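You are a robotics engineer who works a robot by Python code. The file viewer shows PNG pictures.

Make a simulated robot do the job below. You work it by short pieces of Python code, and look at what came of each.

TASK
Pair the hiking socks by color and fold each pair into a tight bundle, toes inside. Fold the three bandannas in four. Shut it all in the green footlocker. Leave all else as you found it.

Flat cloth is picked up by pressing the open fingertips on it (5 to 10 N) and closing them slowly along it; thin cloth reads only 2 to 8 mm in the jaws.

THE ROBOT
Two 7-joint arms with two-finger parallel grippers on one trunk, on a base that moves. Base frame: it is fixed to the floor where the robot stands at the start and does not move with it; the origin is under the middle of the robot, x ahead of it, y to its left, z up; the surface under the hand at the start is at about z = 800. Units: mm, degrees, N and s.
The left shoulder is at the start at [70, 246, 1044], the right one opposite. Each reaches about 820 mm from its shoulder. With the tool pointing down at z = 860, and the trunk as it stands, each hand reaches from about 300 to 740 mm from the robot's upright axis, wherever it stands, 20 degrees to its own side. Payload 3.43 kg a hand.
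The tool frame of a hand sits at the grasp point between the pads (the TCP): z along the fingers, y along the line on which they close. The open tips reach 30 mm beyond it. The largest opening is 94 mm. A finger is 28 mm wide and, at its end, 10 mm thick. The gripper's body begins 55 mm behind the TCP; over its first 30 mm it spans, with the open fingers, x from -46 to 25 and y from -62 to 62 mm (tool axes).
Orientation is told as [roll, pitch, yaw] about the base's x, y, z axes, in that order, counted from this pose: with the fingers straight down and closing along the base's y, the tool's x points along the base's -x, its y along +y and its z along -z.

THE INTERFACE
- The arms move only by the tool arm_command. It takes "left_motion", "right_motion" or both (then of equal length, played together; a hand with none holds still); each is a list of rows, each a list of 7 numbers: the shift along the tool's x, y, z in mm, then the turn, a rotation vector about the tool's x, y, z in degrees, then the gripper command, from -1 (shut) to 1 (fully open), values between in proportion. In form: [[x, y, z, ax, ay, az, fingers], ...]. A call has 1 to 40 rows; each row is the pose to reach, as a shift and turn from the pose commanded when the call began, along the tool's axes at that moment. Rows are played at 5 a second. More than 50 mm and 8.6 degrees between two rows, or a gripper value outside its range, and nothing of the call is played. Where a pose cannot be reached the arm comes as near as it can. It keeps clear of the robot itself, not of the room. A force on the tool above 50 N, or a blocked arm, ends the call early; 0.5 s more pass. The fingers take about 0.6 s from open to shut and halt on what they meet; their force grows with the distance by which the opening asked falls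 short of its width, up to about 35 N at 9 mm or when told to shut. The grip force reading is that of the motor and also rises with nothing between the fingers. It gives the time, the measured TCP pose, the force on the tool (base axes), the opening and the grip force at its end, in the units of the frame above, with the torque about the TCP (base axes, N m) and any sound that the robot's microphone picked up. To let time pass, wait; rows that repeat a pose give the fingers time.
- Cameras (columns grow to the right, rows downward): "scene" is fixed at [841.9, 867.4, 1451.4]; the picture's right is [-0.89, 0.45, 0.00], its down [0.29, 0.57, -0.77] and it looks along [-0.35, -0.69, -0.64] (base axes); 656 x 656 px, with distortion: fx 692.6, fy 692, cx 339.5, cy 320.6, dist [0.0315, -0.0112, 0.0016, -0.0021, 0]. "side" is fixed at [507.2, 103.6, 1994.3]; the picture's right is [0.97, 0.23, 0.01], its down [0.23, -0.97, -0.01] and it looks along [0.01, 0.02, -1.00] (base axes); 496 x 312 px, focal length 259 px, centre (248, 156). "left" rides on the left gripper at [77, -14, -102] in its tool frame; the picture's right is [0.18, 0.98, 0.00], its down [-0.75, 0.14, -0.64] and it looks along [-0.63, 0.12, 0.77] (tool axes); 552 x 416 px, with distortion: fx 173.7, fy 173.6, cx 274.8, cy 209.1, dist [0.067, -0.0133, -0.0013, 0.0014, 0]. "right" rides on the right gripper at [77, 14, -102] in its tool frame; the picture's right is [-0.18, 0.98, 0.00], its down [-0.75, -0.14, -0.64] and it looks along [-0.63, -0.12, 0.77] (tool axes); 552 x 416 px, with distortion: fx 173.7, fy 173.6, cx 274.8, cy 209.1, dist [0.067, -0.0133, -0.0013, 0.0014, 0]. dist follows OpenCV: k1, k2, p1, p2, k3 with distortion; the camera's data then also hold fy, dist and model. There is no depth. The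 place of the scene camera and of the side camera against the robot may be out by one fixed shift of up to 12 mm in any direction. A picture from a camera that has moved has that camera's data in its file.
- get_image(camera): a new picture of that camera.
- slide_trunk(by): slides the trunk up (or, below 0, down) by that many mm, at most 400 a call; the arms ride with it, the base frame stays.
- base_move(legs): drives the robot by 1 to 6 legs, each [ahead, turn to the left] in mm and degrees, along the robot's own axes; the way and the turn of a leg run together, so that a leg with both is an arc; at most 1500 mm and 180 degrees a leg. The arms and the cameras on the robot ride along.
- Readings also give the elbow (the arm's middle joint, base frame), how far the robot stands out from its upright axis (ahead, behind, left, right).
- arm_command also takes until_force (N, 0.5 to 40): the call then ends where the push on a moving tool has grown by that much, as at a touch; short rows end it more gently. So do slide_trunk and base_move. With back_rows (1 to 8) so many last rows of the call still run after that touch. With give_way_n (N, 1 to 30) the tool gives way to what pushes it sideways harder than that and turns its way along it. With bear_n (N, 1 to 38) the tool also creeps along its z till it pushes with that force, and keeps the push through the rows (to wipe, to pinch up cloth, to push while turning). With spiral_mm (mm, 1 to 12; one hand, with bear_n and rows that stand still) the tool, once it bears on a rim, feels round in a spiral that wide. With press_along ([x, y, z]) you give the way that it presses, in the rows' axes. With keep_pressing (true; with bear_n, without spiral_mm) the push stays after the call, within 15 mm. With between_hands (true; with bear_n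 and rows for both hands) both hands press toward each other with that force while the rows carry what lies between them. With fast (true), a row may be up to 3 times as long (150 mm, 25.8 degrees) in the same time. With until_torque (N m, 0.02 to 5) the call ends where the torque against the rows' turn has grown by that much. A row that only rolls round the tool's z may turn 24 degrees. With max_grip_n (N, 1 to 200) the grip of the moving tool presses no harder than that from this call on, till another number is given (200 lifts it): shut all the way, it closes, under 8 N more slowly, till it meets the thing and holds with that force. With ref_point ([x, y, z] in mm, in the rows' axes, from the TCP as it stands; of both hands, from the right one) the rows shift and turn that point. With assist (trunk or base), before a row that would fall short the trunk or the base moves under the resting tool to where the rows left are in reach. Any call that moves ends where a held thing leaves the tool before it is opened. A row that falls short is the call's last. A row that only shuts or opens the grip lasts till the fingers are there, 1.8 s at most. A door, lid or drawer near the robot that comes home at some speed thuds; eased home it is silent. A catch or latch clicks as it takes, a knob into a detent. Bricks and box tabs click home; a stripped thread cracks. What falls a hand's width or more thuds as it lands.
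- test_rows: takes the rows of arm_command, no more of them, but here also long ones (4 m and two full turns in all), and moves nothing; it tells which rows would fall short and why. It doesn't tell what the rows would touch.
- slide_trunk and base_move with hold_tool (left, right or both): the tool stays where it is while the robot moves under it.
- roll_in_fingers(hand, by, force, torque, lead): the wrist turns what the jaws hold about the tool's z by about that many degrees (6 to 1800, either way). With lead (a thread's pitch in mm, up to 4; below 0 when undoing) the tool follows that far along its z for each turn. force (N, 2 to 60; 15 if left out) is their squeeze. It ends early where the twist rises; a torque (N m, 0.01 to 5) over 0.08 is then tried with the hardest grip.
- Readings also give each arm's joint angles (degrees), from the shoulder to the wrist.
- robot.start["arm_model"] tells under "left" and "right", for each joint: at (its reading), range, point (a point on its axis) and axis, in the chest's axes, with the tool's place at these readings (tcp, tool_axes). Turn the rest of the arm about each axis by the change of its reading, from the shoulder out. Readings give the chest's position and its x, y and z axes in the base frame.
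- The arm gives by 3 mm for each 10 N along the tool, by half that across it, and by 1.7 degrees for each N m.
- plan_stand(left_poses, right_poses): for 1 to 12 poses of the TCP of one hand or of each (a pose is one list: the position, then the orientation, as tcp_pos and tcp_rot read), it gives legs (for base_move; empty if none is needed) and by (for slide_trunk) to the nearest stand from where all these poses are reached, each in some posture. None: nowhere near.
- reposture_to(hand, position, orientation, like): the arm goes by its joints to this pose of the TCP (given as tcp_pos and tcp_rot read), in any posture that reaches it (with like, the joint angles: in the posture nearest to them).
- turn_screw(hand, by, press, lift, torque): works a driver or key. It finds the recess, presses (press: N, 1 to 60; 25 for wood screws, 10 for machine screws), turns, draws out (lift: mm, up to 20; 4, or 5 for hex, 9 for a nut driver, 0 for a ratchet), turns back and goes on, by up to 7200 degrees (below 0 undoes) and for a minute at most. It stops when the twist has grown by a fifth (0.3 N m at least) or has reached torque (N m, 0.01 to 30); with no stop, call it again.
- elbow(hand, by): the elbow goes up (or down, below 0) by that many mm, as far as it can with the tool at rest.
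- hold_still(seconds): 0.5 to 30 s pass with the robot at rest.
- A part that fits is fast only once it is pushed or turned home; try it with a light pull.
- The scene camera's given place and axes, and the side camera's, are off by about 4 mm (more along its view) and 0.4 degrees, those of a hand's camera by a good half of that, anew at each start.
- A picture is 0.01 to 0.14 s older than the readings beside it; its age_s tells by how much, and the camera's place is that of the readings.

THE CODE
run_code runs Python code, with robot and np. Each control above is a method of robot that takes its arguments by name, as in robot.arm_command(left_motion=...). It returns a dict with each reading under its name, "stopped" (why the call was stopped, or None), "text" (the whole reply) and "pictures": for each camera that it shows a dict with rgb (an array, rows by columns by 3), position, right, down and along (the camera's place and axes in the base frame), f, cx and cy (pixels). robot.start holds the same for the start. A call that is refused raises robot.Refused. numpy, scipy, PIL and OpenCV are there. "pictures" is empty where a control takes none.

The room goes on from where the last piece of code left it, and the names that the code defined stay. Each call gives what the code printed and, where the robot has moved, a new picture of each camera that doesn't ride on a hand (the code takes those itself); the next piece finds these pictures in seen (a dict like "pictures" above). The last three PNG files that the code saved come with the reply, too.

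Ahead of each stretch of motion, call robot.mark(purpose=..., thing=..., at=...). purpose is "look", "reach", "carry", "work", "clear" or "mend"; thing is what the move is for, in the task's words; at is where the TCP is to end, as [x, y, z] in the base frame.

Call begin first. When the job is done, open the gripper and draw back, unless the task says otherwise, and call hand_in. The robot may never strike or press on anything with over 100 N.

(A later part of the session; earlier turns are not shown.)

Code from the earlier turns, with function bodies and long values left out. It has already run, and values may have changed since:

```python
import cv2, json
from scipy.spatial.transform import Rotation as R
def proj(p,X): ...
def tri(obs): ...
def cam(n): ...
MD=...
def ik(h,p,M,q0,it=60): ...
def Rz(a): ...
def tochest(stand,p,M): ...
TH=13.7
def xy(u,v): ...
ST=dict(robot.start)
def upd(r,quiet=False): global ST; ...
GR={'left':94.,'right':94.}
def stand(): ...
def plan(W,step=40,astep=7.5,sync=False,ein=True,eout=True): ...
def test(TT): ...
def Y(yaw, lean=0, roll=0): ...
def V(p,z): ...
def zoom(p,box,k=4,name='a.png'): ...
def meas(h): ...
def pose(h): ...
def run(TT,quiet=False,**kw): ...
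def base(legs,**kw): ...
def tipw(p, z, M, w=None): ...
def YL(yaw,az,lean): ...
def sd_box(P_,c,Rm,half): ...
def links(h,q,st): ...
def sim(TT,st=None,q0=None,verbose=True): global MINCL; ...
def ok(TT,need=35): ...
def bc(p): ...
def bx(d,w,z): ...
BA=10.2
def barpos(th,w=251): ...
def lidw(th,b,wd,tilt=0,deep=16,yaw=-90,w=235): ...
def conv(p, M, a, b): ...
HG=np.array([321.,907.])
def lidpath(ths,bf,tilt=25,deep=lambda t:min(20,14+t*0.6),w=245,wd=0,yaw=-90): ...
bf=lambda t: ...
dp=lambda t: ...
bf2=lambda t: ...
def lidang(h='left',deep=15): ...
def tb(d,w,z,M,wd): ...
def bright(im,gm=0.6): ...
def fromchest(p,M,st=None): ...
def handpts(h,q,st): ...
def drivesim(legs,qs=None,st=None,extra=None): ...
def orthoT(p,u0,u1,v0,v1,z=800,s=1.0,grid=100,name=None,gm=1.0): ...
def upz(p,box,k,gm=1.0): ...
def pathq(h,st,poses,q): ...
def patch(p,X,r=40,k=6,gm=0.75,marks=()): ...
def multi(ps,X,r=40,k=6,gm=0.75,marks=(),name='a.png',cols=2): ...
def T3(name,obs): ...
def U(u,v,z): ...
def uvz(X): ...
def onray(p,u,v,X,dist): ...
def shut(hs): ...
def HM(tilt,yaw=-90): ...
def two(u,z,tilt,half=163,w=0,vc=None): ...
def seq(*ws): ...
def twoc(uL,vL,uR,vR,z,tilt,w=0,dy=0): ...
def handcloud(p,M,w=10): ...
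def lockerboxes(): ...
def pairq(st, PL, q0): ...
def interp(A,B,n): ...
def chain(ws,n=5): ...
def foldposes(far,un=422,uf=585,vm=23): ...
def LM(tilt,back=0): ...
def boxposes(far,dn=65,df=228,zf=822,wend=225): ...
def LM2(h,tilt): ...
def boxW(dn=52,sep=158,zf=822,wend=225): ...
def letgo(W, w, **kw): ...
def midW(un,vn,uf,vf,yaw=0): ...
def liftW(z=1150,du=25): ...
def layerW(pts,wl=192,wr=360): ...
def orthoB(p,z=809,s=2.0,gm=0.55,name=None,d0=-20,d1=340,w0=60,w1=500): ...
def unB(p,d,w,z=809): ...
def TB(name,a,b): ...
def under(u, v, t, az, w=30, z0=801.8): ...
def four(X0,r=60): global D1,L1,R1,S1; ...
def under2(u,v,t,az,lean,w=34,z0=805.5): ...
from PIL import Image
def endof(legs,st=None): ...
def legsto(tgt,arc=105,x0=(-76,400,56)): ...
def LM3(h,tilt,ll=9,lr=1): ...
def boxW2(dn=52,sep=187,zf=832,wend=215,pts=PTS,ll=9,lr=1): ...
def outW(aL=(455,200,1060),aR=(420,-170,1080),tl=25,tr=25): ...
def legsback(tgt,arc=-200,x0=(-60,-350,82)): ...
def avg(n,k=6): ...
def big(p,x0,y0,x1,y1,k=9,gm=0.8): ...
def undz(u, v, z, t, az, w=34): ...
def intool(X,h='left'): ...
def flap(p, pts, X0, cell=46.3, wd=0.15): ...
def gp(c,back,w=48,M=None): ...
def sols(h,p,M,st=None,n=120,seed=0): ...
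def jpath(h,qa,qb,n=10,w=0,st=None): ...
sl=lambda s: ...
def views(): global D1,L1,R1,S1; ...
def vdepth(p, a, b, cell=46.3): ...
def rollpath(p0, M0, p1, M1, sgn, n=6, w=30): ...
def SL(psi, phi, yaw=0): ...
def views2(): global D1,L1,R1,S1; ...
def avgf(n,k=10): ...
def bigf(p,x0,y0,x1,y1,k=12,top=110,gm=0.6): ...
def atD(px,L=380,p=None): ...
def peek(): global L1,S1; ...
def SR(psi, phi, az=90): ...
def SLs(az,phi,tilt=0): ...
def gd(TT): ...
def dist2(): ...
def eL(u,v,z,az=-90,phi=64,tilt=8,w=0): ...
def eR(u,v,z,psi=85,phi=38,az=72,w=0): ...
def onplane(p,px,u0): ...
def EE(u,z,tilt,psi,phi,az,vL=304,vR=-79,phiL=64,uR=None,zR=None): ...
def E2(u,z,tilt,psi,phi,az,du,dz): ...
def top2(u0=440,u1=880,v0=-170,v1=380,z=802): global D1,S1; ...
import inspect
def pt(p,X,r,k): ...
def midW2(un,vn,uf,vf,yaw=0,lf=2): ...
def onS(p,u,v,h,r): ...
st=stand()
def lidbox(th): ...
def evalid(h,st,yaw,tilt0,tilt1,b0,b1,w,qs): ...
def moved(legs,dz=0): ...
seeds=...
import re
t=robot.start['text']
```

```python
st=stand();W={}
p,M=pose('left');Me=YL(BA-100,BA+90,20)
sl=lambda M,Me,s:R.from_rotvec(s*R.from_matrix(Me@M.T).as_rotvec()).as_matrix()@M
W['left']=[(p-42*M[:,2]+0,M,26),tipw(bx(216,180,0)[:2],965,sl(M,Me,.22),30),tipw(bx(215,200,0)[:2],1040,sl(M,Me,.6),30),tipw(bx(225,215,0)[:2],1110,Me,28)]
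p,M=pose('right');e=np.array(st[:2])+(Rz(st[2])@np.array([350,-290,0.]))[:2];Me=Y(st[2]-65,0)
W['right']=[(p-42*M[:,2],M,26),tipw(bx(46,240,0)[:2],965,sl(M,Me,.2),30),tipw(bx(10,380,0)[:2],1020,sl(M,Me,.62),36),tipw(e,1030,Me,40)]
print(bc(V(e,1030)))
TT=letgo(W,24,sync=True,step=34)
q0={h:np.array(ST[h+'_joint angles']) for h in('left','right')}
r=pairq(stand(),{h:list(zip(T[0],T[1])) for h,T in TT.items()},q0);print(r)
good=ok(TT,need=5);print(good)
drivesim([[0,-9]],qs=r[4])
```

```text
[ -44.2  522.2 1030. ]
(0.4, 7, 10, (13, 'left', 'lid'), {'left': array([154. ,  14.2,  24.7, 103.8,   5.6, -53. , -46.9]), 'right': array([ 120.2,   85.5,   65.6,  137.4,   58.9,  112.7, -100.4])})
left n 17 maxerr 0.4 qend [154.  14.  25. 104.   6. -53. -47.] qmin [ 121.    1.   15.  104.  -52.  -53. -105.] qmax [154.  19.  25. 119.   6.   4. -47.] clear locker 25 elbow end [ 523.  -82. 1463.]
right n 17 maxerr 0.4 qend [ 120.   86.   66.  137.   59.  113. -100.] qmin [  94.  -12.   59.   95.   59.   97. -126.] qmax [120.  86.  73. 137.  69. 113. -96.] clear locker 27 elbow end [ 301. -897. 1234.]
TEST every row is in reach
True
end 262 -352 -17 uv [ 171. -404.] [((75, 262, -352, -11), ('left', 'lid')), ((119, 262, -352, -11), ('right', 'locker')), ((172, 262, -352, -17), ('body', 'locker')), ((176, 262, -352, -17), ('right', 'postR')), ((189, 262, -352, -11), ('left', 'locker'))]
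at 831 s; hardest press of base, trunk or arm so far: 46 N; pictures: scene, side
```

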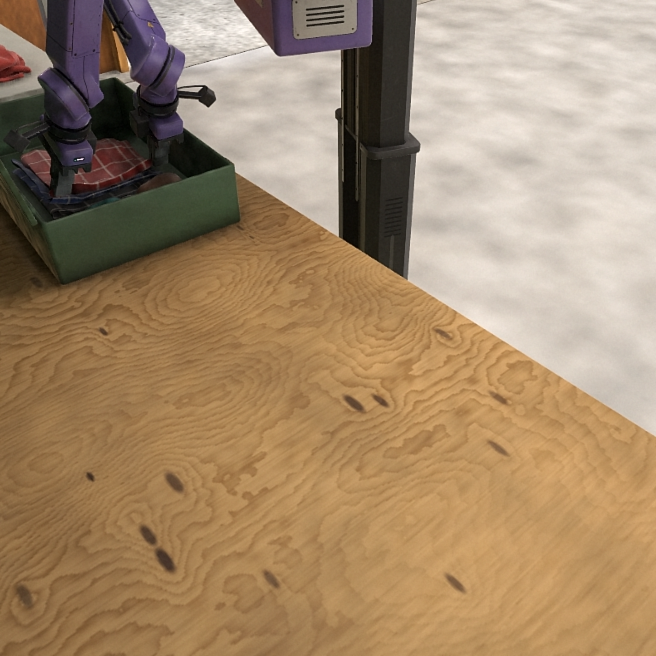

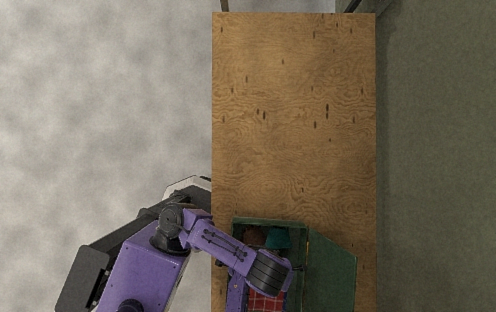

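```python
s2=moved([[0,-9]])
for rel,z,yw,ln in(((420,-280),990,-65,0),((440,-290),980,-70,-10),((420,-300),960,-80,0)):
    p,M=pose('right');e=np.array(st[:2])+(Rz(st[2])@np.array([*rel,0.]))[:2];Me=YL(st[2]+yw,st[2]+180,-ln)
    W['right']=[(p-42*M[:,2],M,26),tipw(bx(46,240,0)[:2],965,sl(M,Me,.2),30),tipw(bx(40,390,0)[:2],1005,sl(M,Me,.62),36),tipw(e,z,Me,40)]
    TT=letgo(W,24,sync=True,step=34)
    r=pairq(stand(),{h:list(zip(T[0],T[1])) for h,T in TT.items()},q0);print(rel,r[:4],r[4]['right'].round(0))
    a,ra=links('right',r[4]['right'],s2);b,rb=handpts('right',r[4]['right'],s2);a=np.vstack([a,b]);ra=np.r_[ra,rb]
    print('lid sweep',min((sd_box(a,*lidbox(t))-ra).min() for t in range(0,102,5)).round(0));drivesim([[0,-9]],qs=r[4])
```

```text
(420, -280) (0.5, 11, 11, (13, 'left', 'lid')) [111.  72.  65. 123.  62. 100. -96.]
lid sweep 62.0
end 262 -352 -17 uv [ 171. -404.] [((75, 262, -352, -11), ('left', 'lid')), ((88, 262, -352, -11), ('right', 'locker')), ((133, 262, -352, -17), ('right', 'postR')), ((172, 262, -352, -17), ('body', 'locker')), ((182, 262, -352, -17), ('right', 'table'))]
(440, -290) (0.5, 11, 13, (13, 'left', 'lid')) [109.  77.  66. 127.  55.  91. -86.]
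lid sweep 62.0
end 262 -352 -17 uv [ 171. -404.] [((75, 262, -352, -11), ('left', 'lid')), ((89, 262, -352, -11), ('right', 'locker')), ((138, 262, -352, -17), ('right', 'postR')), ((164, 262, -352, -14), ('right', 'table')), ((172, 262, -352, -17), ('body', 'locker'))]
(420, -300) (0.4, 11, 10, (13, 'left', 'lid')) [107.  75.  65. 122.  60.  96. -83.]
lid sweep 46.0
end 262 -352 -17 uv [ 171. -404.] [((75, 262, -352, -11), ('left', 'lid')), ((80, 262, -352, -11), ('right', 'locker')), ((118, 262, -352, -17), ('right', 'postR')), ((152, 262, -352, -17), ('right', 'table')), ((169, 262, -352, -17), ('right', 'legR'))]
at 831 s; hardest press of base, trunk or arm so far: 46 N; pictures: none, as the robot has not moved
```

```python
rel,z,yw=(420,-280),990,-65
p,M=pose('right');e=np.array(st[:2])+(Rz(st[2])@np.array([*rel,0.]))[:2];Me=Y(st[2]+yw,0)
W['right']=[(p-42*M[:,2],M,26),tipw(bx(46,240,0)[:2],965,sl(M,Me,.2),30),tipw(bx(40,390,0)[:2],1005,sl(M,Me,.62),36),tipw(e,z,Me,40)]
TT=letgo(W,24,sync=True,step=34)
if ok(TT,need=5):
    robot.mark(purpose='clear',thing='red bandanna',at=[float(x) for x in TT['left'][0][-1]])
    run(TT)
    S1=avg('scene',3);L1=avg('left',3);R1=avg('right',3);D1=avg('side',4)
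    Image.fromarray(bright(zoom(S1,(0,60,250,300),4,None),0.7)).save('z.png')
    Image.fromarray(np.hstack([cv2.resize(bright(p['rgb'],0.65),None,fx=1.7,fy=1.7,interpolation=cv2.INTER_CUBIC) for p in(L1,R1)])).save('h.png')
    Image.fromarray(np.hstack([orthoB(p,z=832,s=1.9,w0=0,w1=490,d0=0,d1=320) for p in(L1,R1)])).save('o.png')
```

```text
left n 16 maxerr 0.1 qend [154.  14.  25. 104.   6. -53. -47.] qmin [ 121.    1.   15.  104.  -52.  -53. -105.] qmax [154.  19.  25. 119.   6.   4. -47.] clear locker 25 elbow end [ 523.  -82. 1463.]
right n 16 maxerr 0.5 qend [111.  72.  65. 123.  62. 100. -96.] qmin [  94.  -12.   59.   95.   61.   97. -126.] qmax [112.  72.  72. 125.  68. 106. -96.] clear locker 27 elbow end [ 366. -887. 1250.]
TEST every row is in reach
t 834.9 stopped: None base [262.4, -351.7, -8.4] chest [261.5, -352.4, 1218.6]
  left [773.3, -330.6, 1138.7] [3.8, -19.7, -90.4] F [0.5, 1.2, 0.1] w 27.0 gf 0.0 q [154.4, 13.9, 24.5, 104.0, 6.0, -52.9, -47.0] el [520.0, -83.0, 1463.0]
  right [635.7, -691.7, 1020.2] [0.2, 0.1, -73.4] F [-0.4, 0.0, 0.0] w 40.0 gf 0.1 q [112.0, 72.2, 64.9, 123.2, 62.7, 99.5, -96.4] el [365.0, -887.0, 1250.0]
  > left joints allow a turn about the tool's z of: [180.0, -180.0]
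  > right joints allow a turn about the tool's z of: [270.0, -80.0]
  > hardest press of base, trunk or arm so far: 46 N
  > stops so far: 1
at 835 s; hardest press of base, trunk or arm so far: 46 N; pictures: scene, side, z.png, h.png, o.png
```

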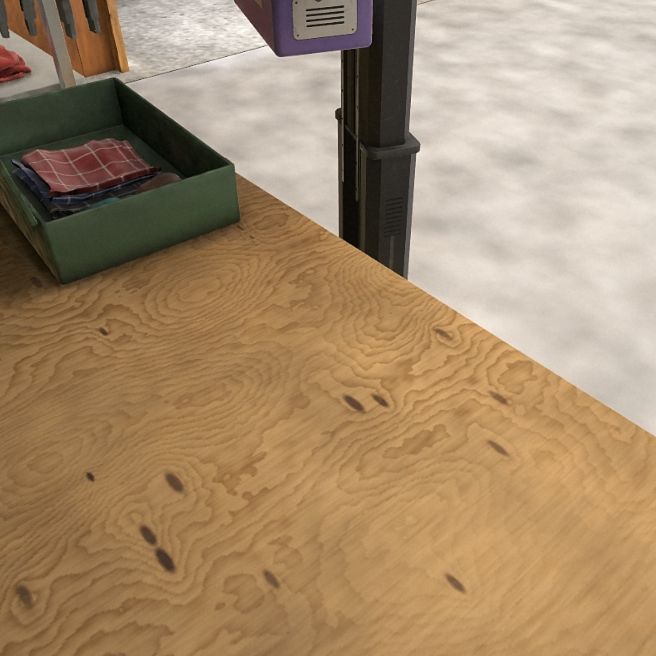

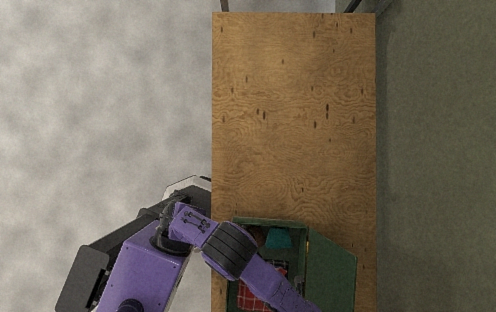

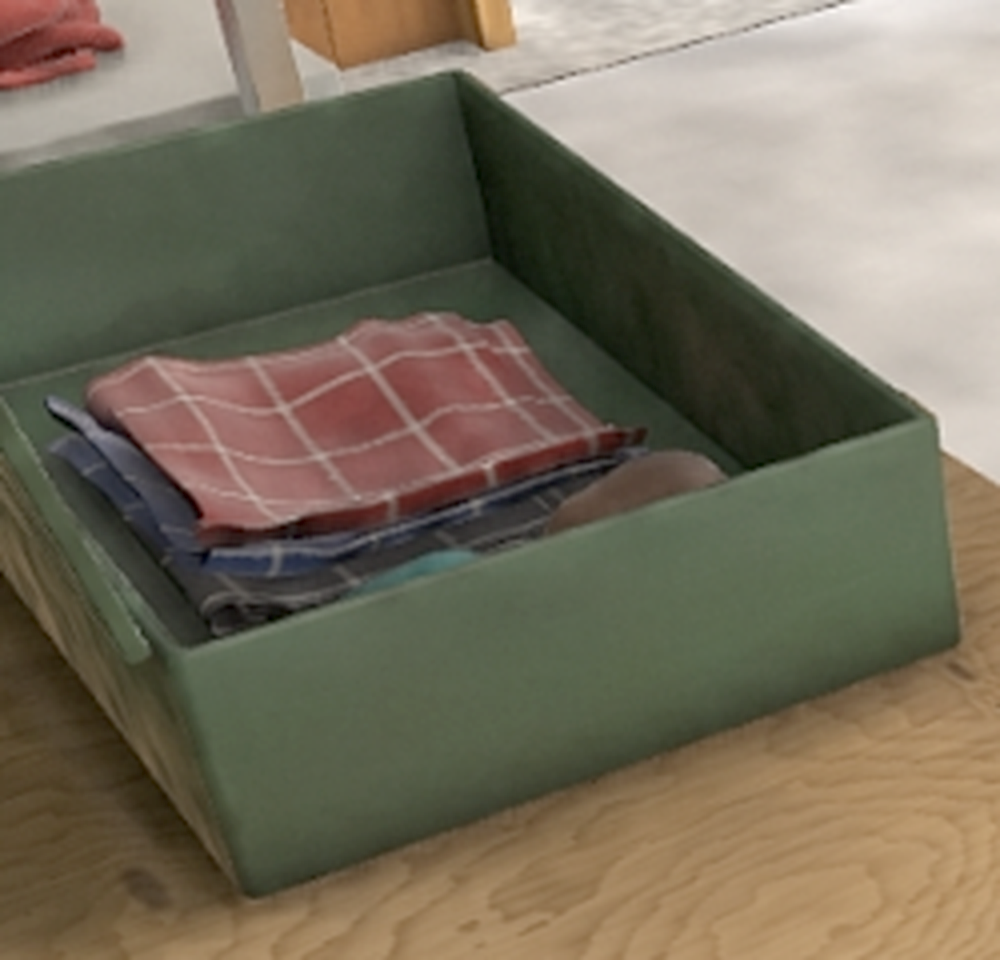

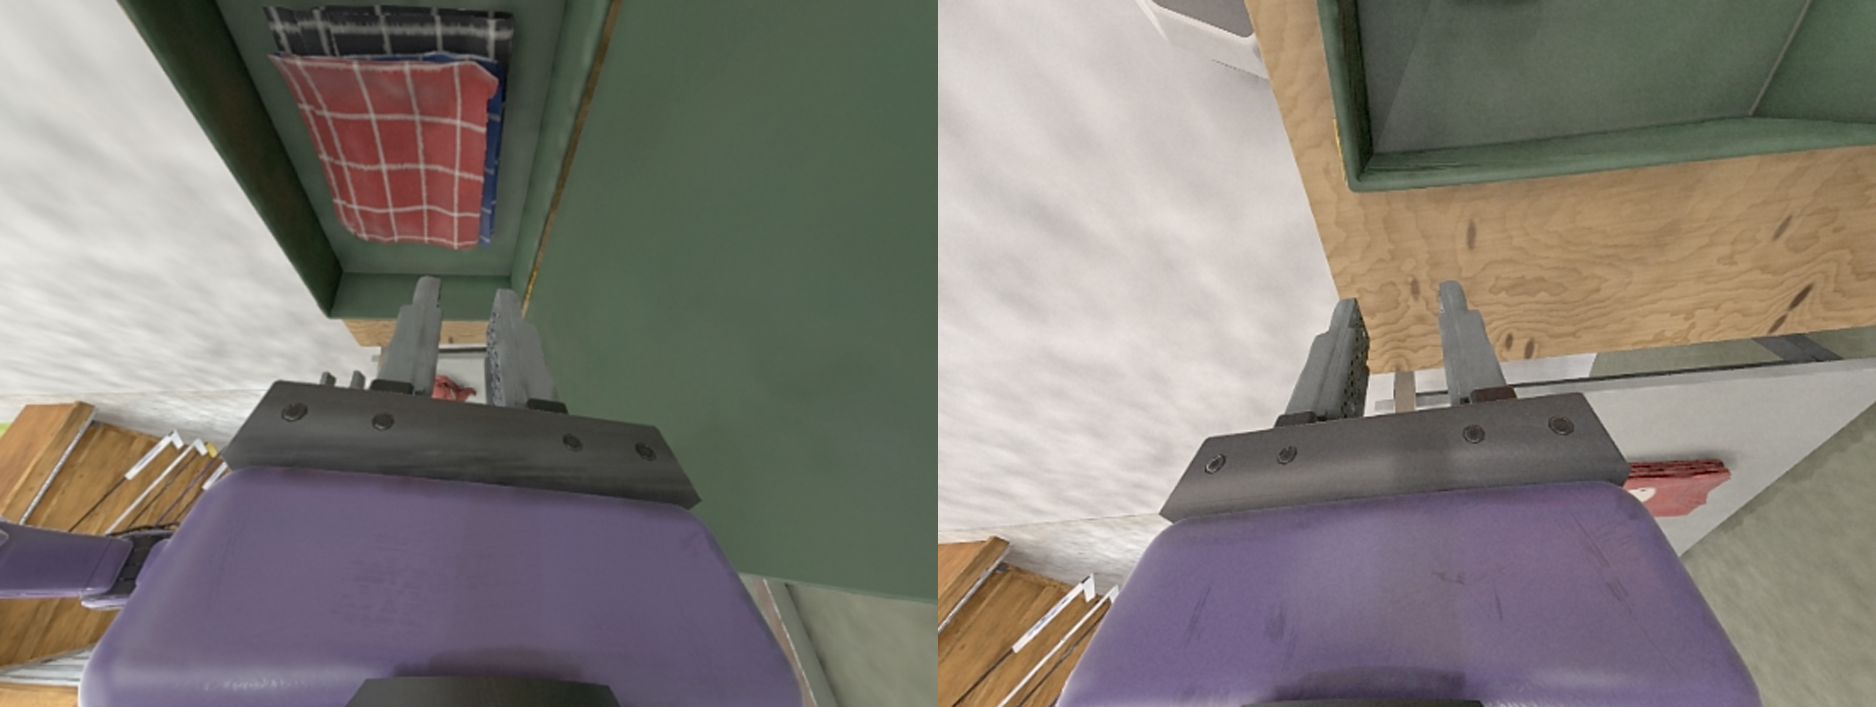

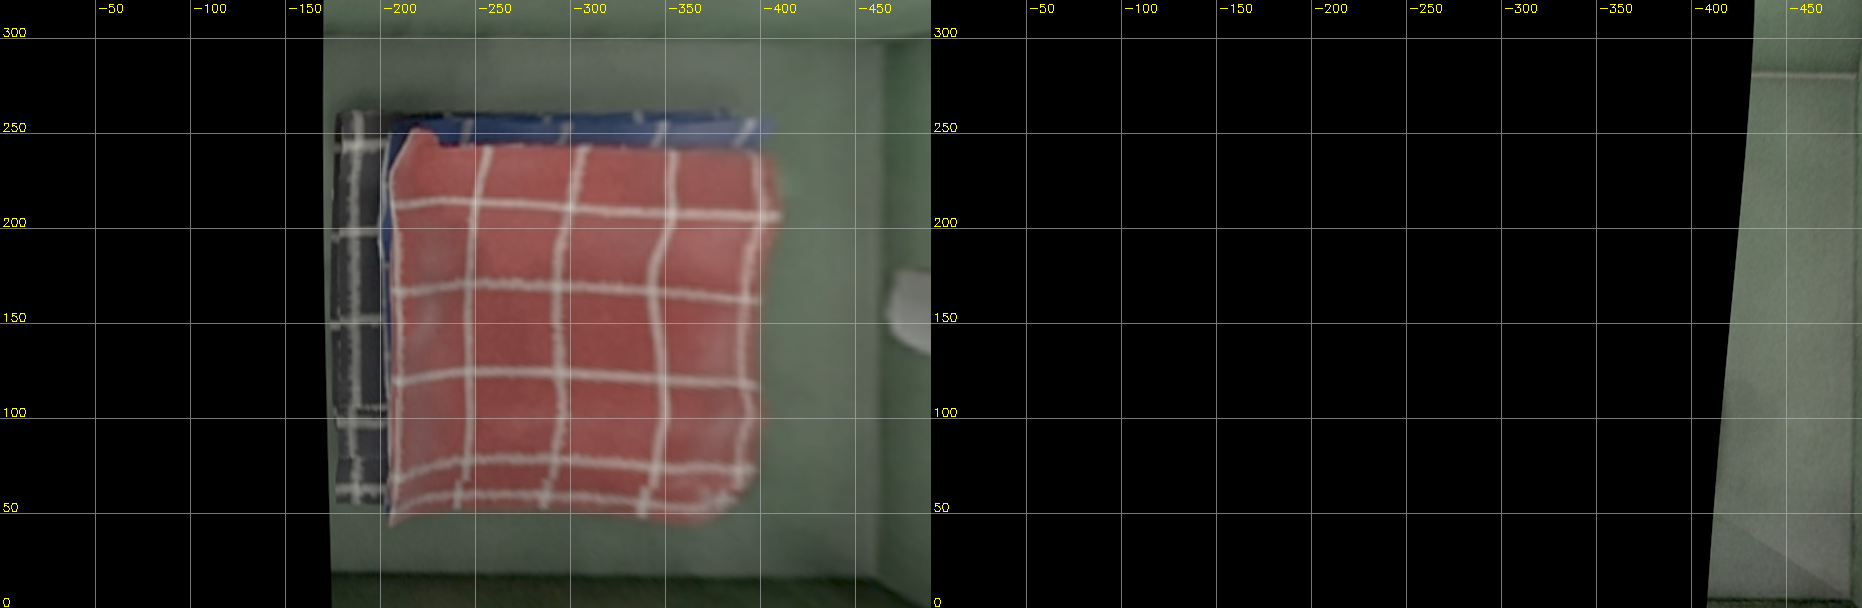

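```python
Lc={'A':[(474,202),(570,208),(670,212),(762,215)],'B':[(467,284),(557,286),(653,292),(745,299)],'C':[(469,373),(560,373),(660,380),(742,384)],'D':[(466,461),(556,459),(660,467),(745,469)]}
Sc={'A':[(254,498),(224,445),(188,399),(152,359)],'B':[(350,494),(321,456),(283,407),(253,363)],'C':[(455,466),(412,430),(374,371),(343,341)],'D':[(554,440),(507,400),(464,350),(432,317)]}
for k in Lc:
    o=[]
    for (x,y),(a,b) in zip(Lc[k],Sc[k]):
        X=bx(320-y/1.9,x/1.9,832);u,v=proj(L1,X)
        T=tri([(L1,u,v),(S1,a/4-0.4,60+b/4-0.4)]);o.append((bc(T[0]).round(0).tolist(),T[1][0]))
    print(k,o)
Image.fromarray(np.hstack([orthoB(D1,z=840,s=2.2,w0=-10,w1=420,d0=-10,d1=330)])).save('o.png')
```

```text
A [([215.0, 250.0, 833.0], 1.5), ([211.0, 297.0, 838.0], 0.5), ([209.0, 347.0, 841.0], 0.6), ([209.0, 392.0, 844.0], 1.5)]
B [([172.0, 251.0, 820.0], 2.9), ([168.0, 301.0, 818.0], 1.1), ([166.0, 350.0, 823.0], 1.5), ([163.0, 397.0, 827.0], 1.3)]
C [([122.0, 253.0, 818.0], 1.8), ([122.0, 304.0, 816.0], 2.3), ([120.0, 350.0, 828.0], 1.1), ([118.0, 395.0, 826.0], 1.6)]
D [([73.0, 251.0, 817.0], 1.6), ([75.0, 299.0, 820.0], 1.5), ([73.0, 352.0, 825.0], 1.6), ([71.0, 398.0, 825.0], 0.9)]
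at 835 s; hardest press of base, trunk or arm so far: 46 N; pictures: o.png
```

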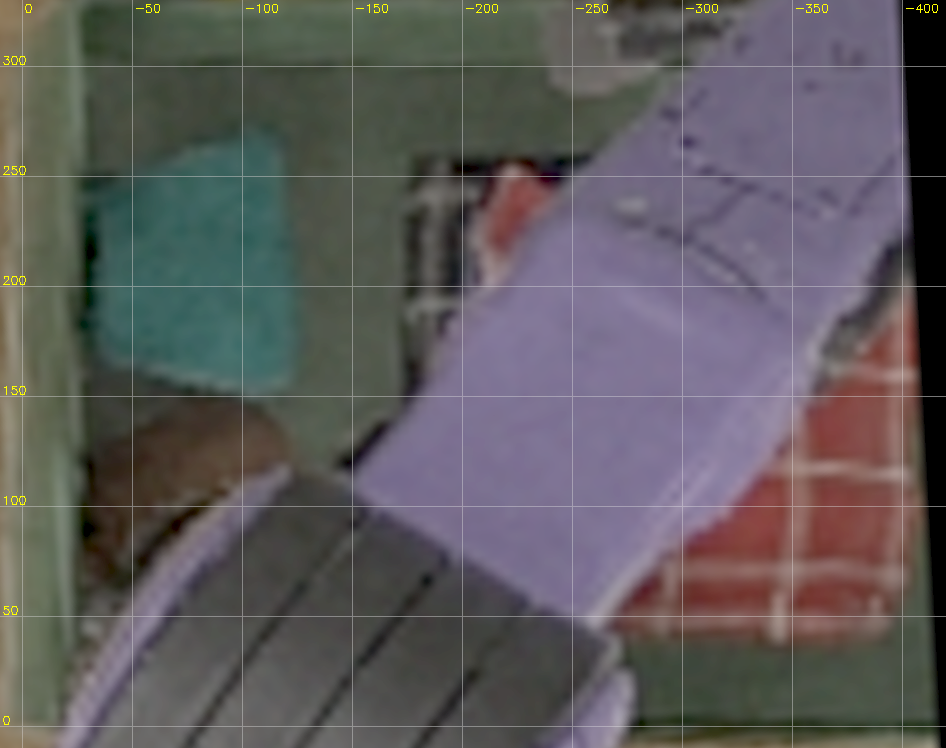

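```python
robot.mark(purpose='reach',thing='footlocker lid handle',at=[float(x) for x in lidw(101.5,101,24,27,deep=17,w=250)[0]])
base([[0,-9]],)
p,M=pose('left');print(bc(p+30*M[:,2]))
pg,Mg,_=lidw(101.5,101,26,27,deep=17,w=250)
b0=bc(p+30*M[:,2])
W={'left':[tipw(bx(275,b0[1]*0.5+110,0)[:2],1225,sl(M,Mg,.6),28),tipw(bx(360,218,0)[:2],1262,sl(M,Mg,.95),28),(pg-84*Mg[:,2],Mg,28)]}
TT=plan(W,step=32)
cl=[]
for p_,M_,w_ in zip(*TT['left']):
    a,ra=handcloud(p_,M_,w_);cl.append((sd_box(a,*lidbox(101.5))-ra).min())
print(np.round(cl))
if ok(TT,need=30) and min(cl)>12:
    run(TT)
    L1=avg('left',3);im=cv2.resize(bright(L1['rgb'],0.7),None,fx=2.5,fy=2.5,interpolation=cv2.INTER_CUBIC)
    for w_ in(196,225,250,275,305):
        u,v=proj(L1,barpos(101.5,w_));cv2.circle(im,(int(u*2.5+0.75),int(v*2.5+0.75)),3,(255,0,0),-1)
    Image.fromarray(im).save('h.png')
```

```text
t 836.4 stopped: None base [263.1, -351.0, -17.1] chest [261.0, -353.6, 1218.6]
  left [770.5, -410.6, 1138.5] [3.8, -19.6, -99.4] F [0.9, 0.3, 0.0] w 27.0 gf 0.0 q [154.4, 14.0, 24.5, 103.9, 5.9, -52.9, -47.2] el [559.0, -126.0, 1463.0]
  right [578.4, -746.3, 1019.8] [0.1, -0.1, -82.3] F [-0.3, -0.8, -0.3] w 40.0 gf 0.1 q [112.0, 72.1, 64.8, 123.2, 62.5, 99.7, -96.3] el [281.0, -896.0, 1250.0]
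  > hardest press of base, trunk or arm so far: 46 N
  > stops so far: 1
[ 205.6  293.4 1110.3]
[100.  96.  91.  89.  85.  68.  50.  38.  32.  30.  23.  21.]
left n 12 maxerr 0.3 qend [133.  19.  22.  43.  26. -99. -33.] qmin [133.  15.  19.  43.   7. -99. -46.] qmax [159.  22.  24. 103.  26. -55. -33.] clear lid 116 elbow end [ 636. -126. 1390.]
TEST every row is in reach
t 839.3 stopped: None base [263.1, -351.0, -17.1] chest [261.5, -352.5, 1218.6]
  left [970.7, -294.8, 1272.6] [-0.4, -27.0, -79.8] F [0.9, 0.2, 0.2] w 27.0 gf 0.0 q [133.5, 19.1, 22.3, 42.9, 25.4, -98.9, -32.7] el [636.0, -123.0, 1390.0]
  right [578.7, -745.4, 1020.1] [0.1, -0.1, -82.3] F [0.2, -0.1, -0.2] w 40.0 gf 0.1 q [112.0, 72.1, 64.8, 123.2, 62.5, 99.7, -96.3] el [281.0, -896.0, 1250.0]
  > left joints allow a turn about the tool's z of: [150.0, -210.0]
  > hardest press of base, trunk or arm so far: 46 N
  > stops so far: 1
at 839 s; hardest press of base, trunk or arm so far: 46 N; pictures: scene, side, h.png
```

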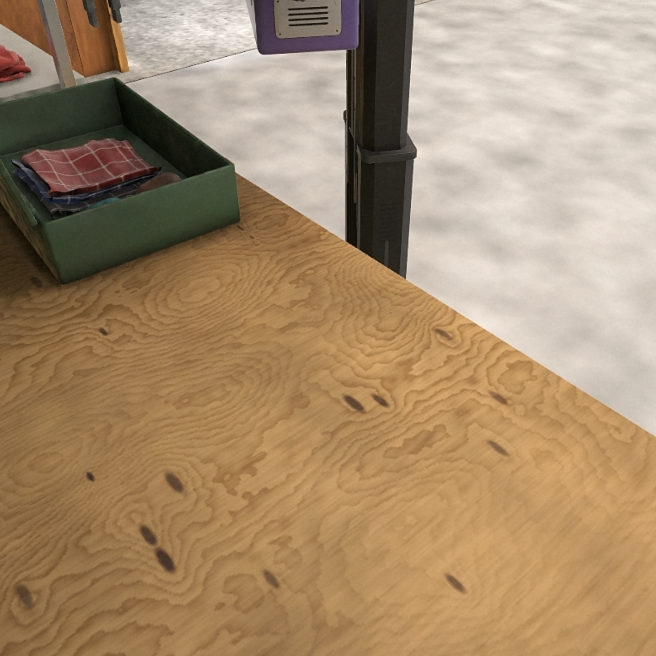

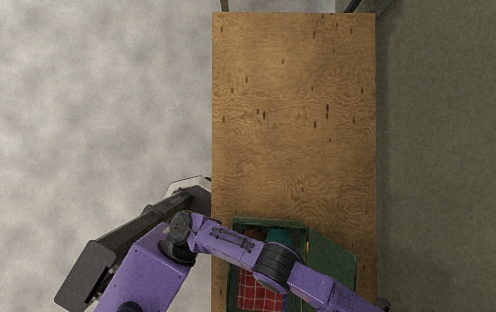

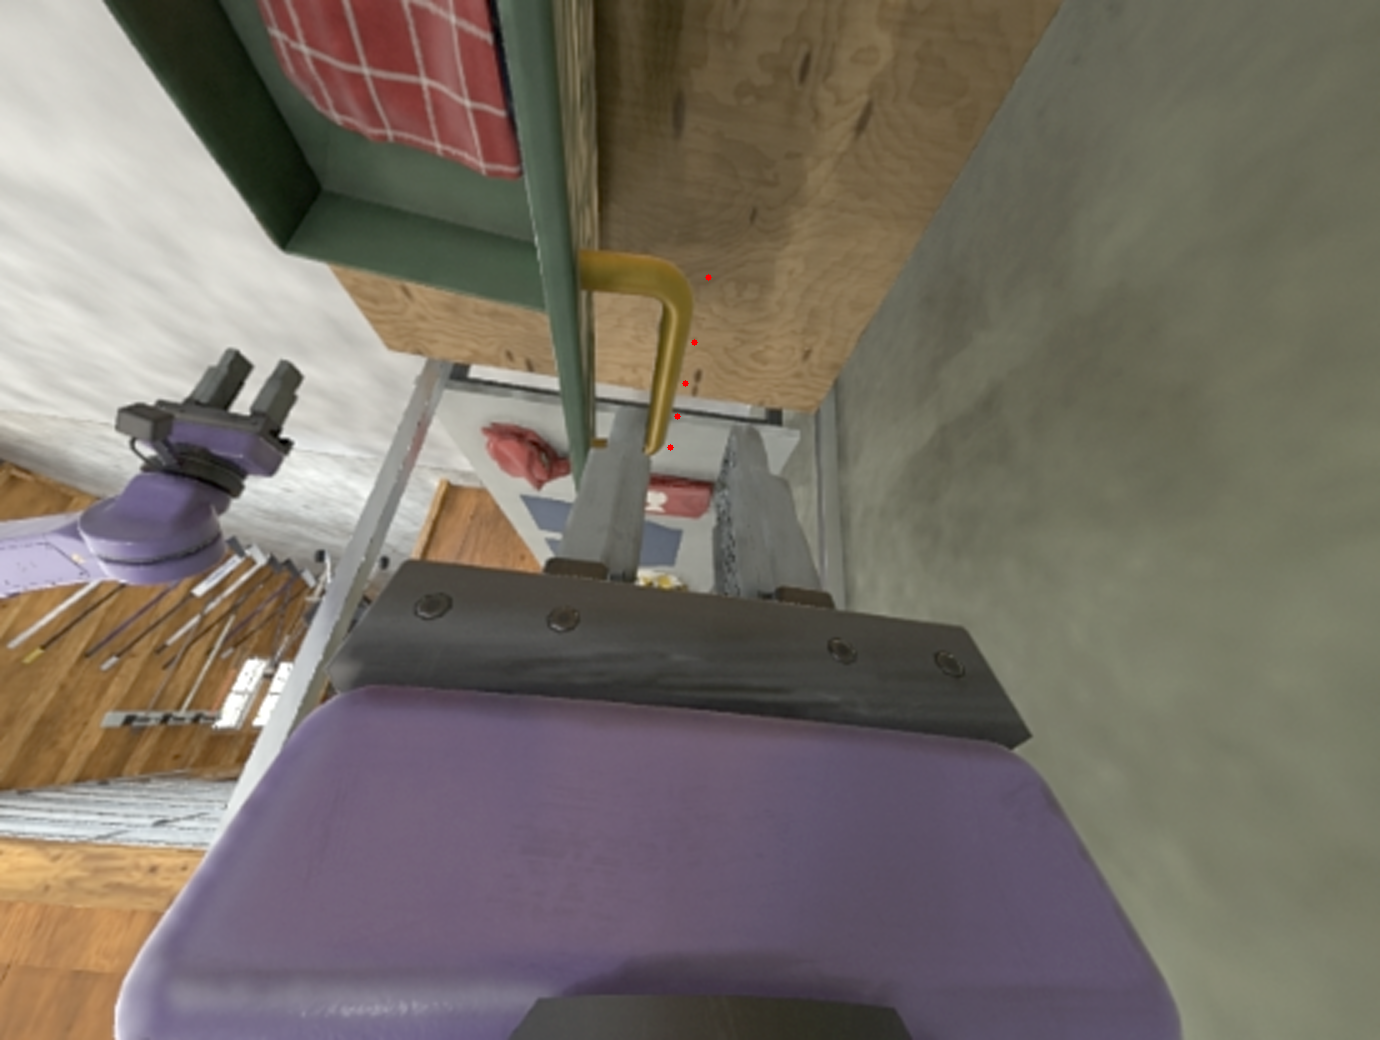

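```python
pxs=[(678,305),(672,345),(664,390),(655,435)]
for th in(99,99.5,100,100.5):
    ws=np.linspace(190,310,60);P_=np.array([proj(L1,barpos(th,w_)) for w_ in ws])*2.5+0.75
    print(th,[round(float(x-np.interp(y,P_[:,1],P_[:,0])),1) for x,y in pxs],bc(barpos(th,250)))
T0=99.7
def lidW(ths,b0=25,t0=0,t1=27,w=250,wd=0):
    L_=[lidw(t,b0+(100-b0)*t/T0,wd,t0+(t1-t0)*t/T0,deep=18,w=w) for t in ths]
    return (np.array([a[0] for a in L_]),np.array([a[1] for a in L_]),np.full(len(L_),float(wd)))
ths=np.linspace(T0,0,24)
for b0,t0 in((25,0),(20,-8),(30,-8)):
    TT={'left':lidW(ths,b0,t0)}
    TT={'left':tuple(np.concatenate([x[:1]*0+y,x]) for x,y in zip(TT['left'],(TT['left'][0][0]-42*TT['left'][1][0][:,2],TT['left'][1][0],0)))}
    sim(TT);test(TT)
```

```text
99 [8.8, 8.2, 6.4, 3.7] [ 411.   250.  1190.9]
99.5 [1.9, 2.1, 1.1, -0.9] [ 413.5  250.  1190.1]
100 [-4.8, -4.0, -4.2, -5.4] [ 416.   250.  1189.3]
100.5 [-11.5, -10.0, -9.5, -9.9] [ 418.4  250.  1188.5]
left n 25 maxerr 0.4 qend [152. -20.  48. 131. -64. -40.  68.] qmin [133. -20.  16.  53. -64. -87. -40.] qmax [167.  20.  48. 135.  21. -29.  68.] clear lid 43 elbow end [ 500. -294. 1444.]
TEST every row is in reach
left n 25 maxerr 0.3 qend [150. -20.  46. 125. -43. -44.  49.] qmin [133. -20.  16.  53. -43. -87. -40.] qmax [167.  19.  46. 129.  21. -38.  49.] clear lid 43 elbow end [ 509. -296. 1438.]
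TEST every row is in reach
left n 25 maxerr 0.4 qend [144. -20.  51. 125. -55. -59.  71.] qmin [133. -20.  16.  53. -55. -87. -40.] qmax [167.  19.  51. 131.  21. -43.  71.] clear lid 43 elbow end [ 527. -304. 1423.]
TEST every row is in reach
at 839 s; hardest press of base, trunk or arm so far: 46 N; pictures: scene, side
```

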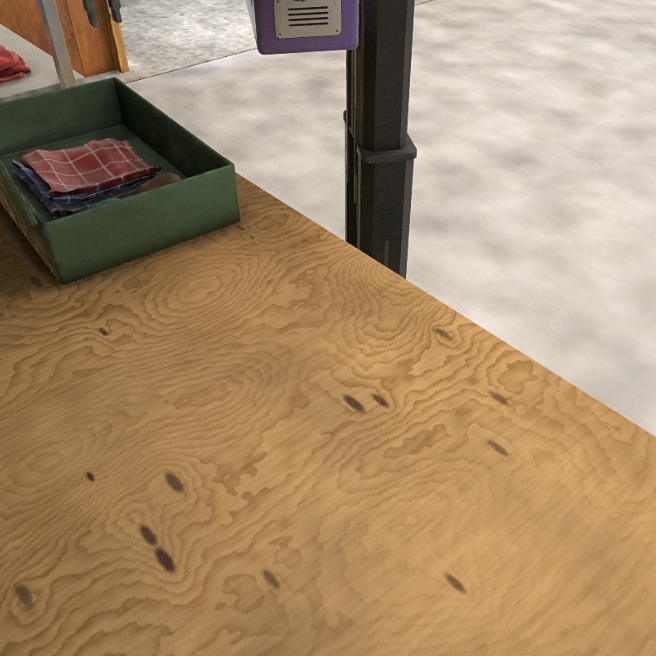

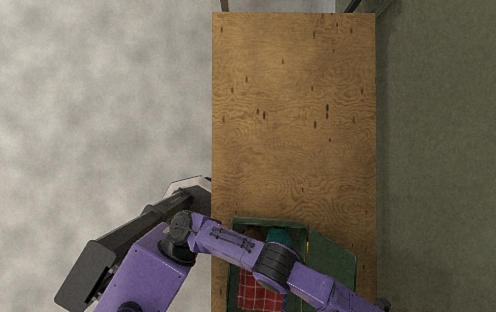

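```python
from scipy.interpolate import PchipInterpolator as PI
T0=99.6
def lidP(ths,leans,tilts,w=250,wd=0,deep=18):
    k=[0,25,50,75,T0];fl=PI(k,leans);ft=PI(k,tilts)
    L_=[lidw(t,t-float(fl(t)),wd,float(ft(t)),deep=deep,w=w) for t in ths]
    return (np.array([a[0] for a in L_]),np.array([a[1] for a in L_]),np.full(len(L_),float(wd)))
ths=np.linspace(T0,0,20);qc=np.array(ST['left_joint angles']);rg=MD['left']['rg'];st=stand();res=[]
for leans in([-25,-20,-14,-7,0],[-15,0,12,12,0],[-5,12,22,16,0],[-10,5,15,14,0],[-35,-25,-15,-7,0]):
  for tilts in([0,7,14,20,27],[10,20,27,30,27],[15,27,35,35,27],[5,15,30,35,27],[-8,-5,0,12,27]):
    T=lidP(ths,leans,tilts);q=qc.copy();Q=[];er=0
    for p_,M_ in zip(T[0],T[1]):
        q,e=ik('left',*tochest(st,p_,M_),q);Q.append(q);er=max(er,e)
    Q=np.array(Q);m=np.minimum(Q-rg[:,0],rg[:,1]-Q).min(0)
    res.append((round(m.min()),round(er,1),leans,tilts,m.round(0).tolist(),round(np.abs(np.diff(Q,axis=0)).max())))
for r in sorted(res,key=lambda r:-r[0])[:8]: print(r)
```

```text
(5, np.float64(0.5), [-5, 12, 22, 16, 0], [10, 20, 27, 30, 27], [7.0, 5.0, 112.0, 9.0, 139.0, 81.0, 133.0], 9)
(5, np.float64(0.5), [-5, 12, 22, 16, 0], [15, 27, 35, 35, 27], [7.0, 9.0, 113.0, 5.0, 139.0, 83.0, 129.0], 9)
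(3, np.float64(0.5), [-25, -20, -14, -7, 0], [0, 7, 14, 20, 27], [3.0, 3.0, 99.0, 9.0, 100.0, 83.0, 104.0], 14)
(3, np.float64(8.1), [-25, -20, -14, -7, 0], [10, 20, 27, 30, 27], [3.0, 3.0, 100.0, 3.0, 72.0, 83.0, 82.0], 19)
(3, np.float64(22.6), [-25, -20, -14, -7, 0], [15, 27, 35, 35, 27], [3.0, 3.0, 101.0, 3.0, 54.0, 83.0, 66.0], 21)
(3, np.float64(0.5), [-25, -20, -14, -7, 0], [5, 15, 30, 35, 27], [3.0, 3.0, 99.0, 4.0, 88.0, 83.0, 95.0], 21)
(3, np.float64(0.5), [-25, -20, -14, -7, 0], [-8, -5, 0, 12, 27], [3.0, 3.0, 98.0, 17.0, 114.0, 83.0, 112.0], 14)
(3, np.float64(0.5), [-15, 0, 12, 12, 0], [0, 7, 14, 20, 27], [3.0, 3.0, 104.0, 13.0, 121.0, 76.0, 133.0], 33)
at 839 s; hardest press of base, trunk or arm so far: 46 N; pictures: none, as the robot has not moved
```

```python
LE,TI=[-5,12,22,17,5],[10,20,27,30,27]
T=lidP([T0],LE,TI);pg,Mg=T[0][0],T[1][0]
W={'left':[(pg-45*Mg[:,2],Mg,24),(pg,Mg,24)]}
TT=plan(W,step=18)
if ok(TT,need=25):
    robot.mark(purpose='reach',thing='footlocker lid handle',at=[float(x) for x in pg])
    r=run(TT,quiet=True)
    print(r['stopped'],ST['left_wrist_force'],bc(meas('left')[0]+12*meas('left')[1][:,2]))
    L0=cam('left')
    if not r['stopped'] and np.abs(ST['left_wrist_force']).max()<6:
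        upd(robot.arm_command(left_motion=[[0,0,0,0,0,0,-1]],max_grip_n=14));GR['left']=0
    L1=cam('left')
    Image.fromarray(np.hstack([cv2.resize(bright(p['rgb'][40:280,150:400],0.7),None,fx=3.4,fy=3.4,interpolation=cv2.INTER_CUBIC) for p in(L0,L1)])).save('h.png')
```

```text
left n 7 maxerr 0.3 qend [128.  17.  23.  47.  25. -91. -35.] qmin [ 128.   17.   23.   42.   25. -100.  -35.] qmax [132.  19.  23.  47.  28. -91. -31.] clear lid 45 elbow end [ 650. -139. 1370.]
TEST every row is in reach
None [1.1, 0.4, 0.3] [ 414.6  249.3 1189.5]
t 842.2 stopped: None base [263.2, -351.0, -17.1] chest [262.1, -352.5, 1218.6]
  left [968.8, -334.8, 1200.0] [-5.6, -26.8, -77.4] F [2.1, 0.4, 0.6] w 15.8 gf 14.2 q [128.1, 17.0, 22.7, 47.2, 24.8, -90.6, -34.8] el [650.0, -138.0, 1370.0]
  right [579.2, -745.4, 1019.9] [0.0, -0.1, -82.3] F [0.1, -0.3, -0.4] w 40.0 gf 0.1 q [112.0, 72.1, 64.8, 123.2, 62.5, 99.7, -96.3] el [281.0, -896.0, 1250.0]
  > left joints allow a turn about the tool's z of: [150.0, -220.0]
  > hardest press of base, trunk or arm so far: 46 N
  > stops so far: 1
at 842 s; hardest press of base, trunk or arm so far: 46 N; pictures: scene, side, h.png
```

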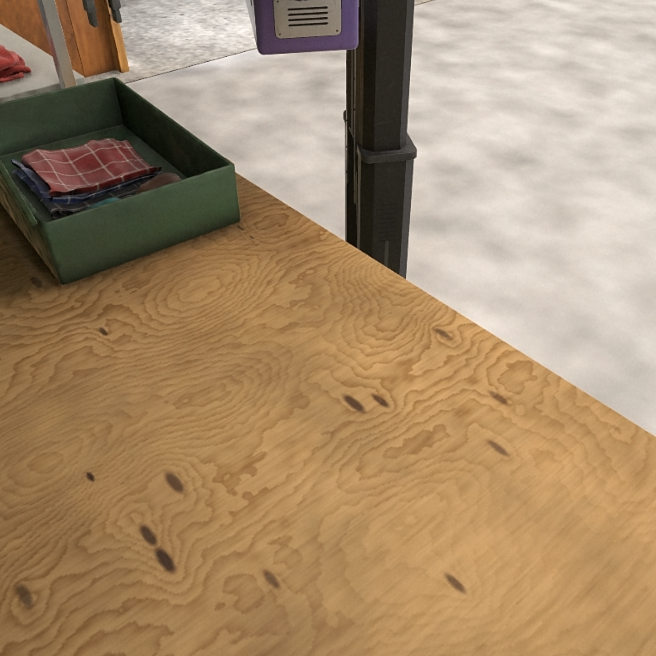

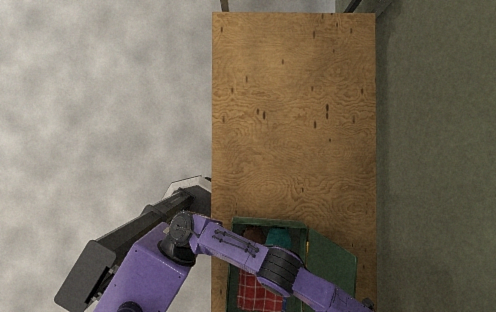

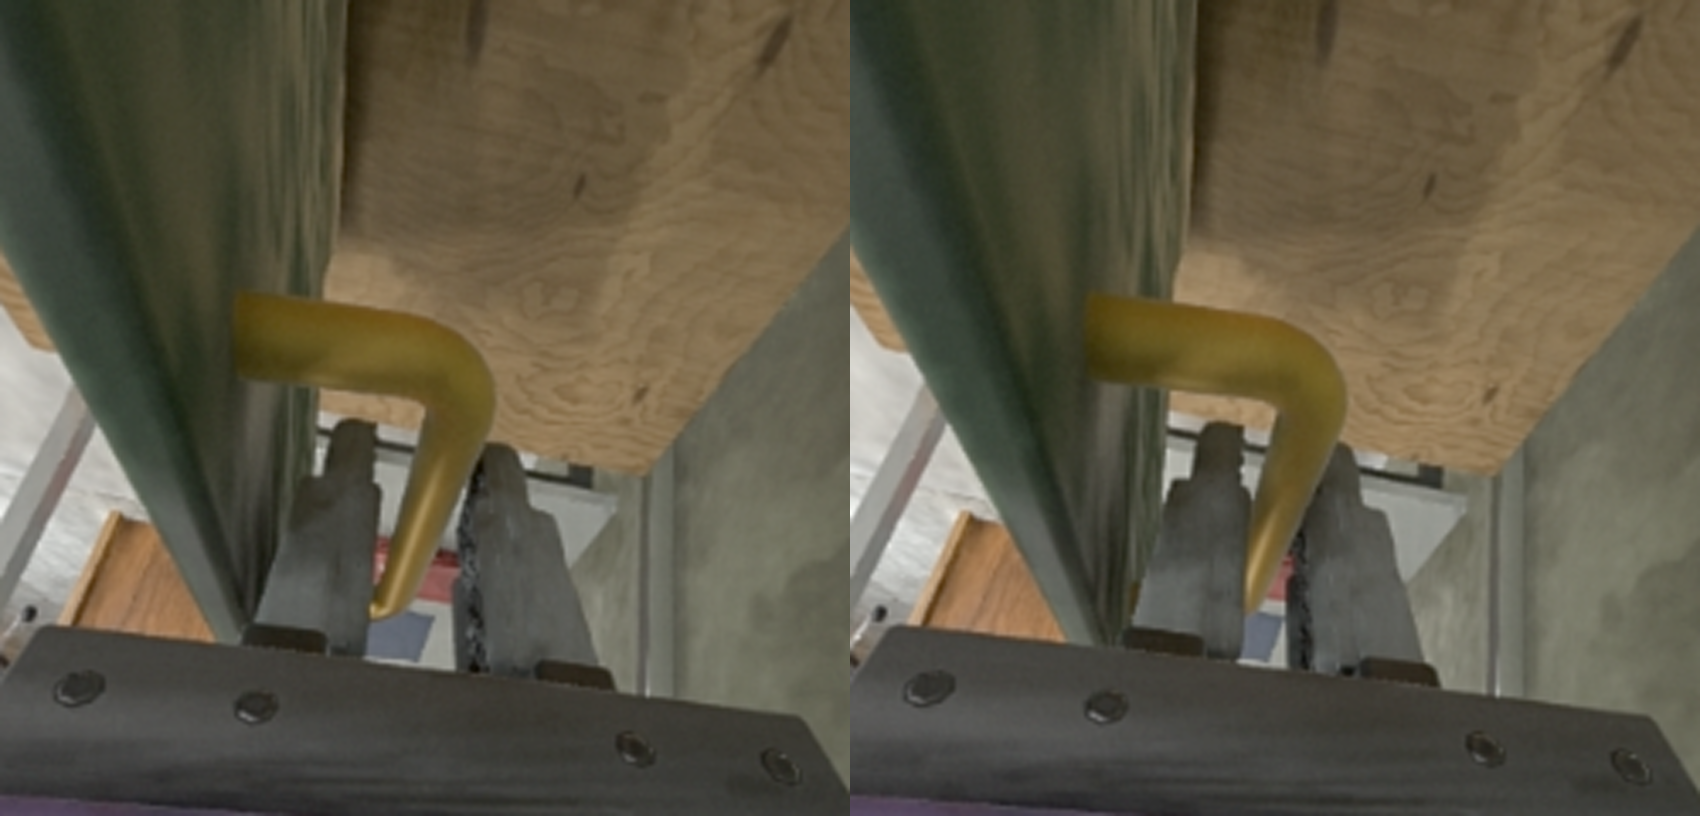

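```python
n=30;s=np.linspace(0,1,n+1)[1:];s=0.5*(1-np.cos(np.pi*s))*0.6+0.4*s
ths=T0+(3.0-T0)*s
TT={'left':lidP(ths,LE,TI)}
print(np.linalg.norm(np.diff(TT['left'][0],axis=0),axis=1).round(0))
if ok(TT,need=-100):
    robot.mark(purpose='work',thing='footlocker lid, shut it',at=[float(x) for x in lidP([0],LE,TI)[0][0]])
    r=run(TT)
    print(lidang('left',18));print([l for l in r['text'].split('\n') if 'sound' in l or 'heard' in l])
    L1=cam('left');S1=cam('scene')
    Image.fromarray(np.hstack([cv2.resize(bright(L1['rgb'][40:280,150:400],0.7),None,fx=3.4,fy=3.4,interpolation=cv2.INTER_CUBIC),cv2.resize(bright(S1['rgb'][20:292,0:272],0.7),(816,816),interpolation=cv2.INTER_CUBIC)])).save('h.png')
```

```text
[ 9. 11. 12. 14. 15. 16. 18. 19. 20. 21. 21. 22. 22. 22. 22. 22. 22. 22. 21. 20. 19. 18. 17. 15. 14. 12. 11.  9.  8.]
left n 30 maxerr 0.5 qend [159. -13.  34. 135.  11. -10. -33.] qmin [130. -13.  21.  50.  11. -90. -35.] qmax [163.  25.  34. 136.  26. -10. -29.] clear lid 45 elbow end [ 496. -253. 1469.]
TEST every row is in reach
t 848.6 stopped: None base [263.2, -351.0, -17.1] chest [261.5, -351.9, 1218.4]
  left [587.3, -404.3, 978.3] [2.5, -11.5, -80.9] F [-1.0, 4.7, -2.6] w 11.9 gf 12.5 q [158.6, -12.5, 33.8, 135.8, 9.9, -9.7, -32.7] el [497.0, -250.0, 1469.0]
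  right [578.7, -744.8, 1020.4] [0.0, -0.2, -82.2] F [-0.4, -0.6, -0.1] w 40.0 gf 0.0 q [112.1, 72.1, 64.8, 123.2, 62.5, 99.8, -96.3] el [282.0, -896.0, 1250.0]
  > left joints allow a turn about the tool's z of: [220.0, -60.0]
  > hardest press of base, trunk or arm so far: 46 N
  > stops so far: 1
2.9205409802111753
[]
at 849 s; hardest press of base, trunk or arm so far: 46 N; pictures: scene, side, h.png
```

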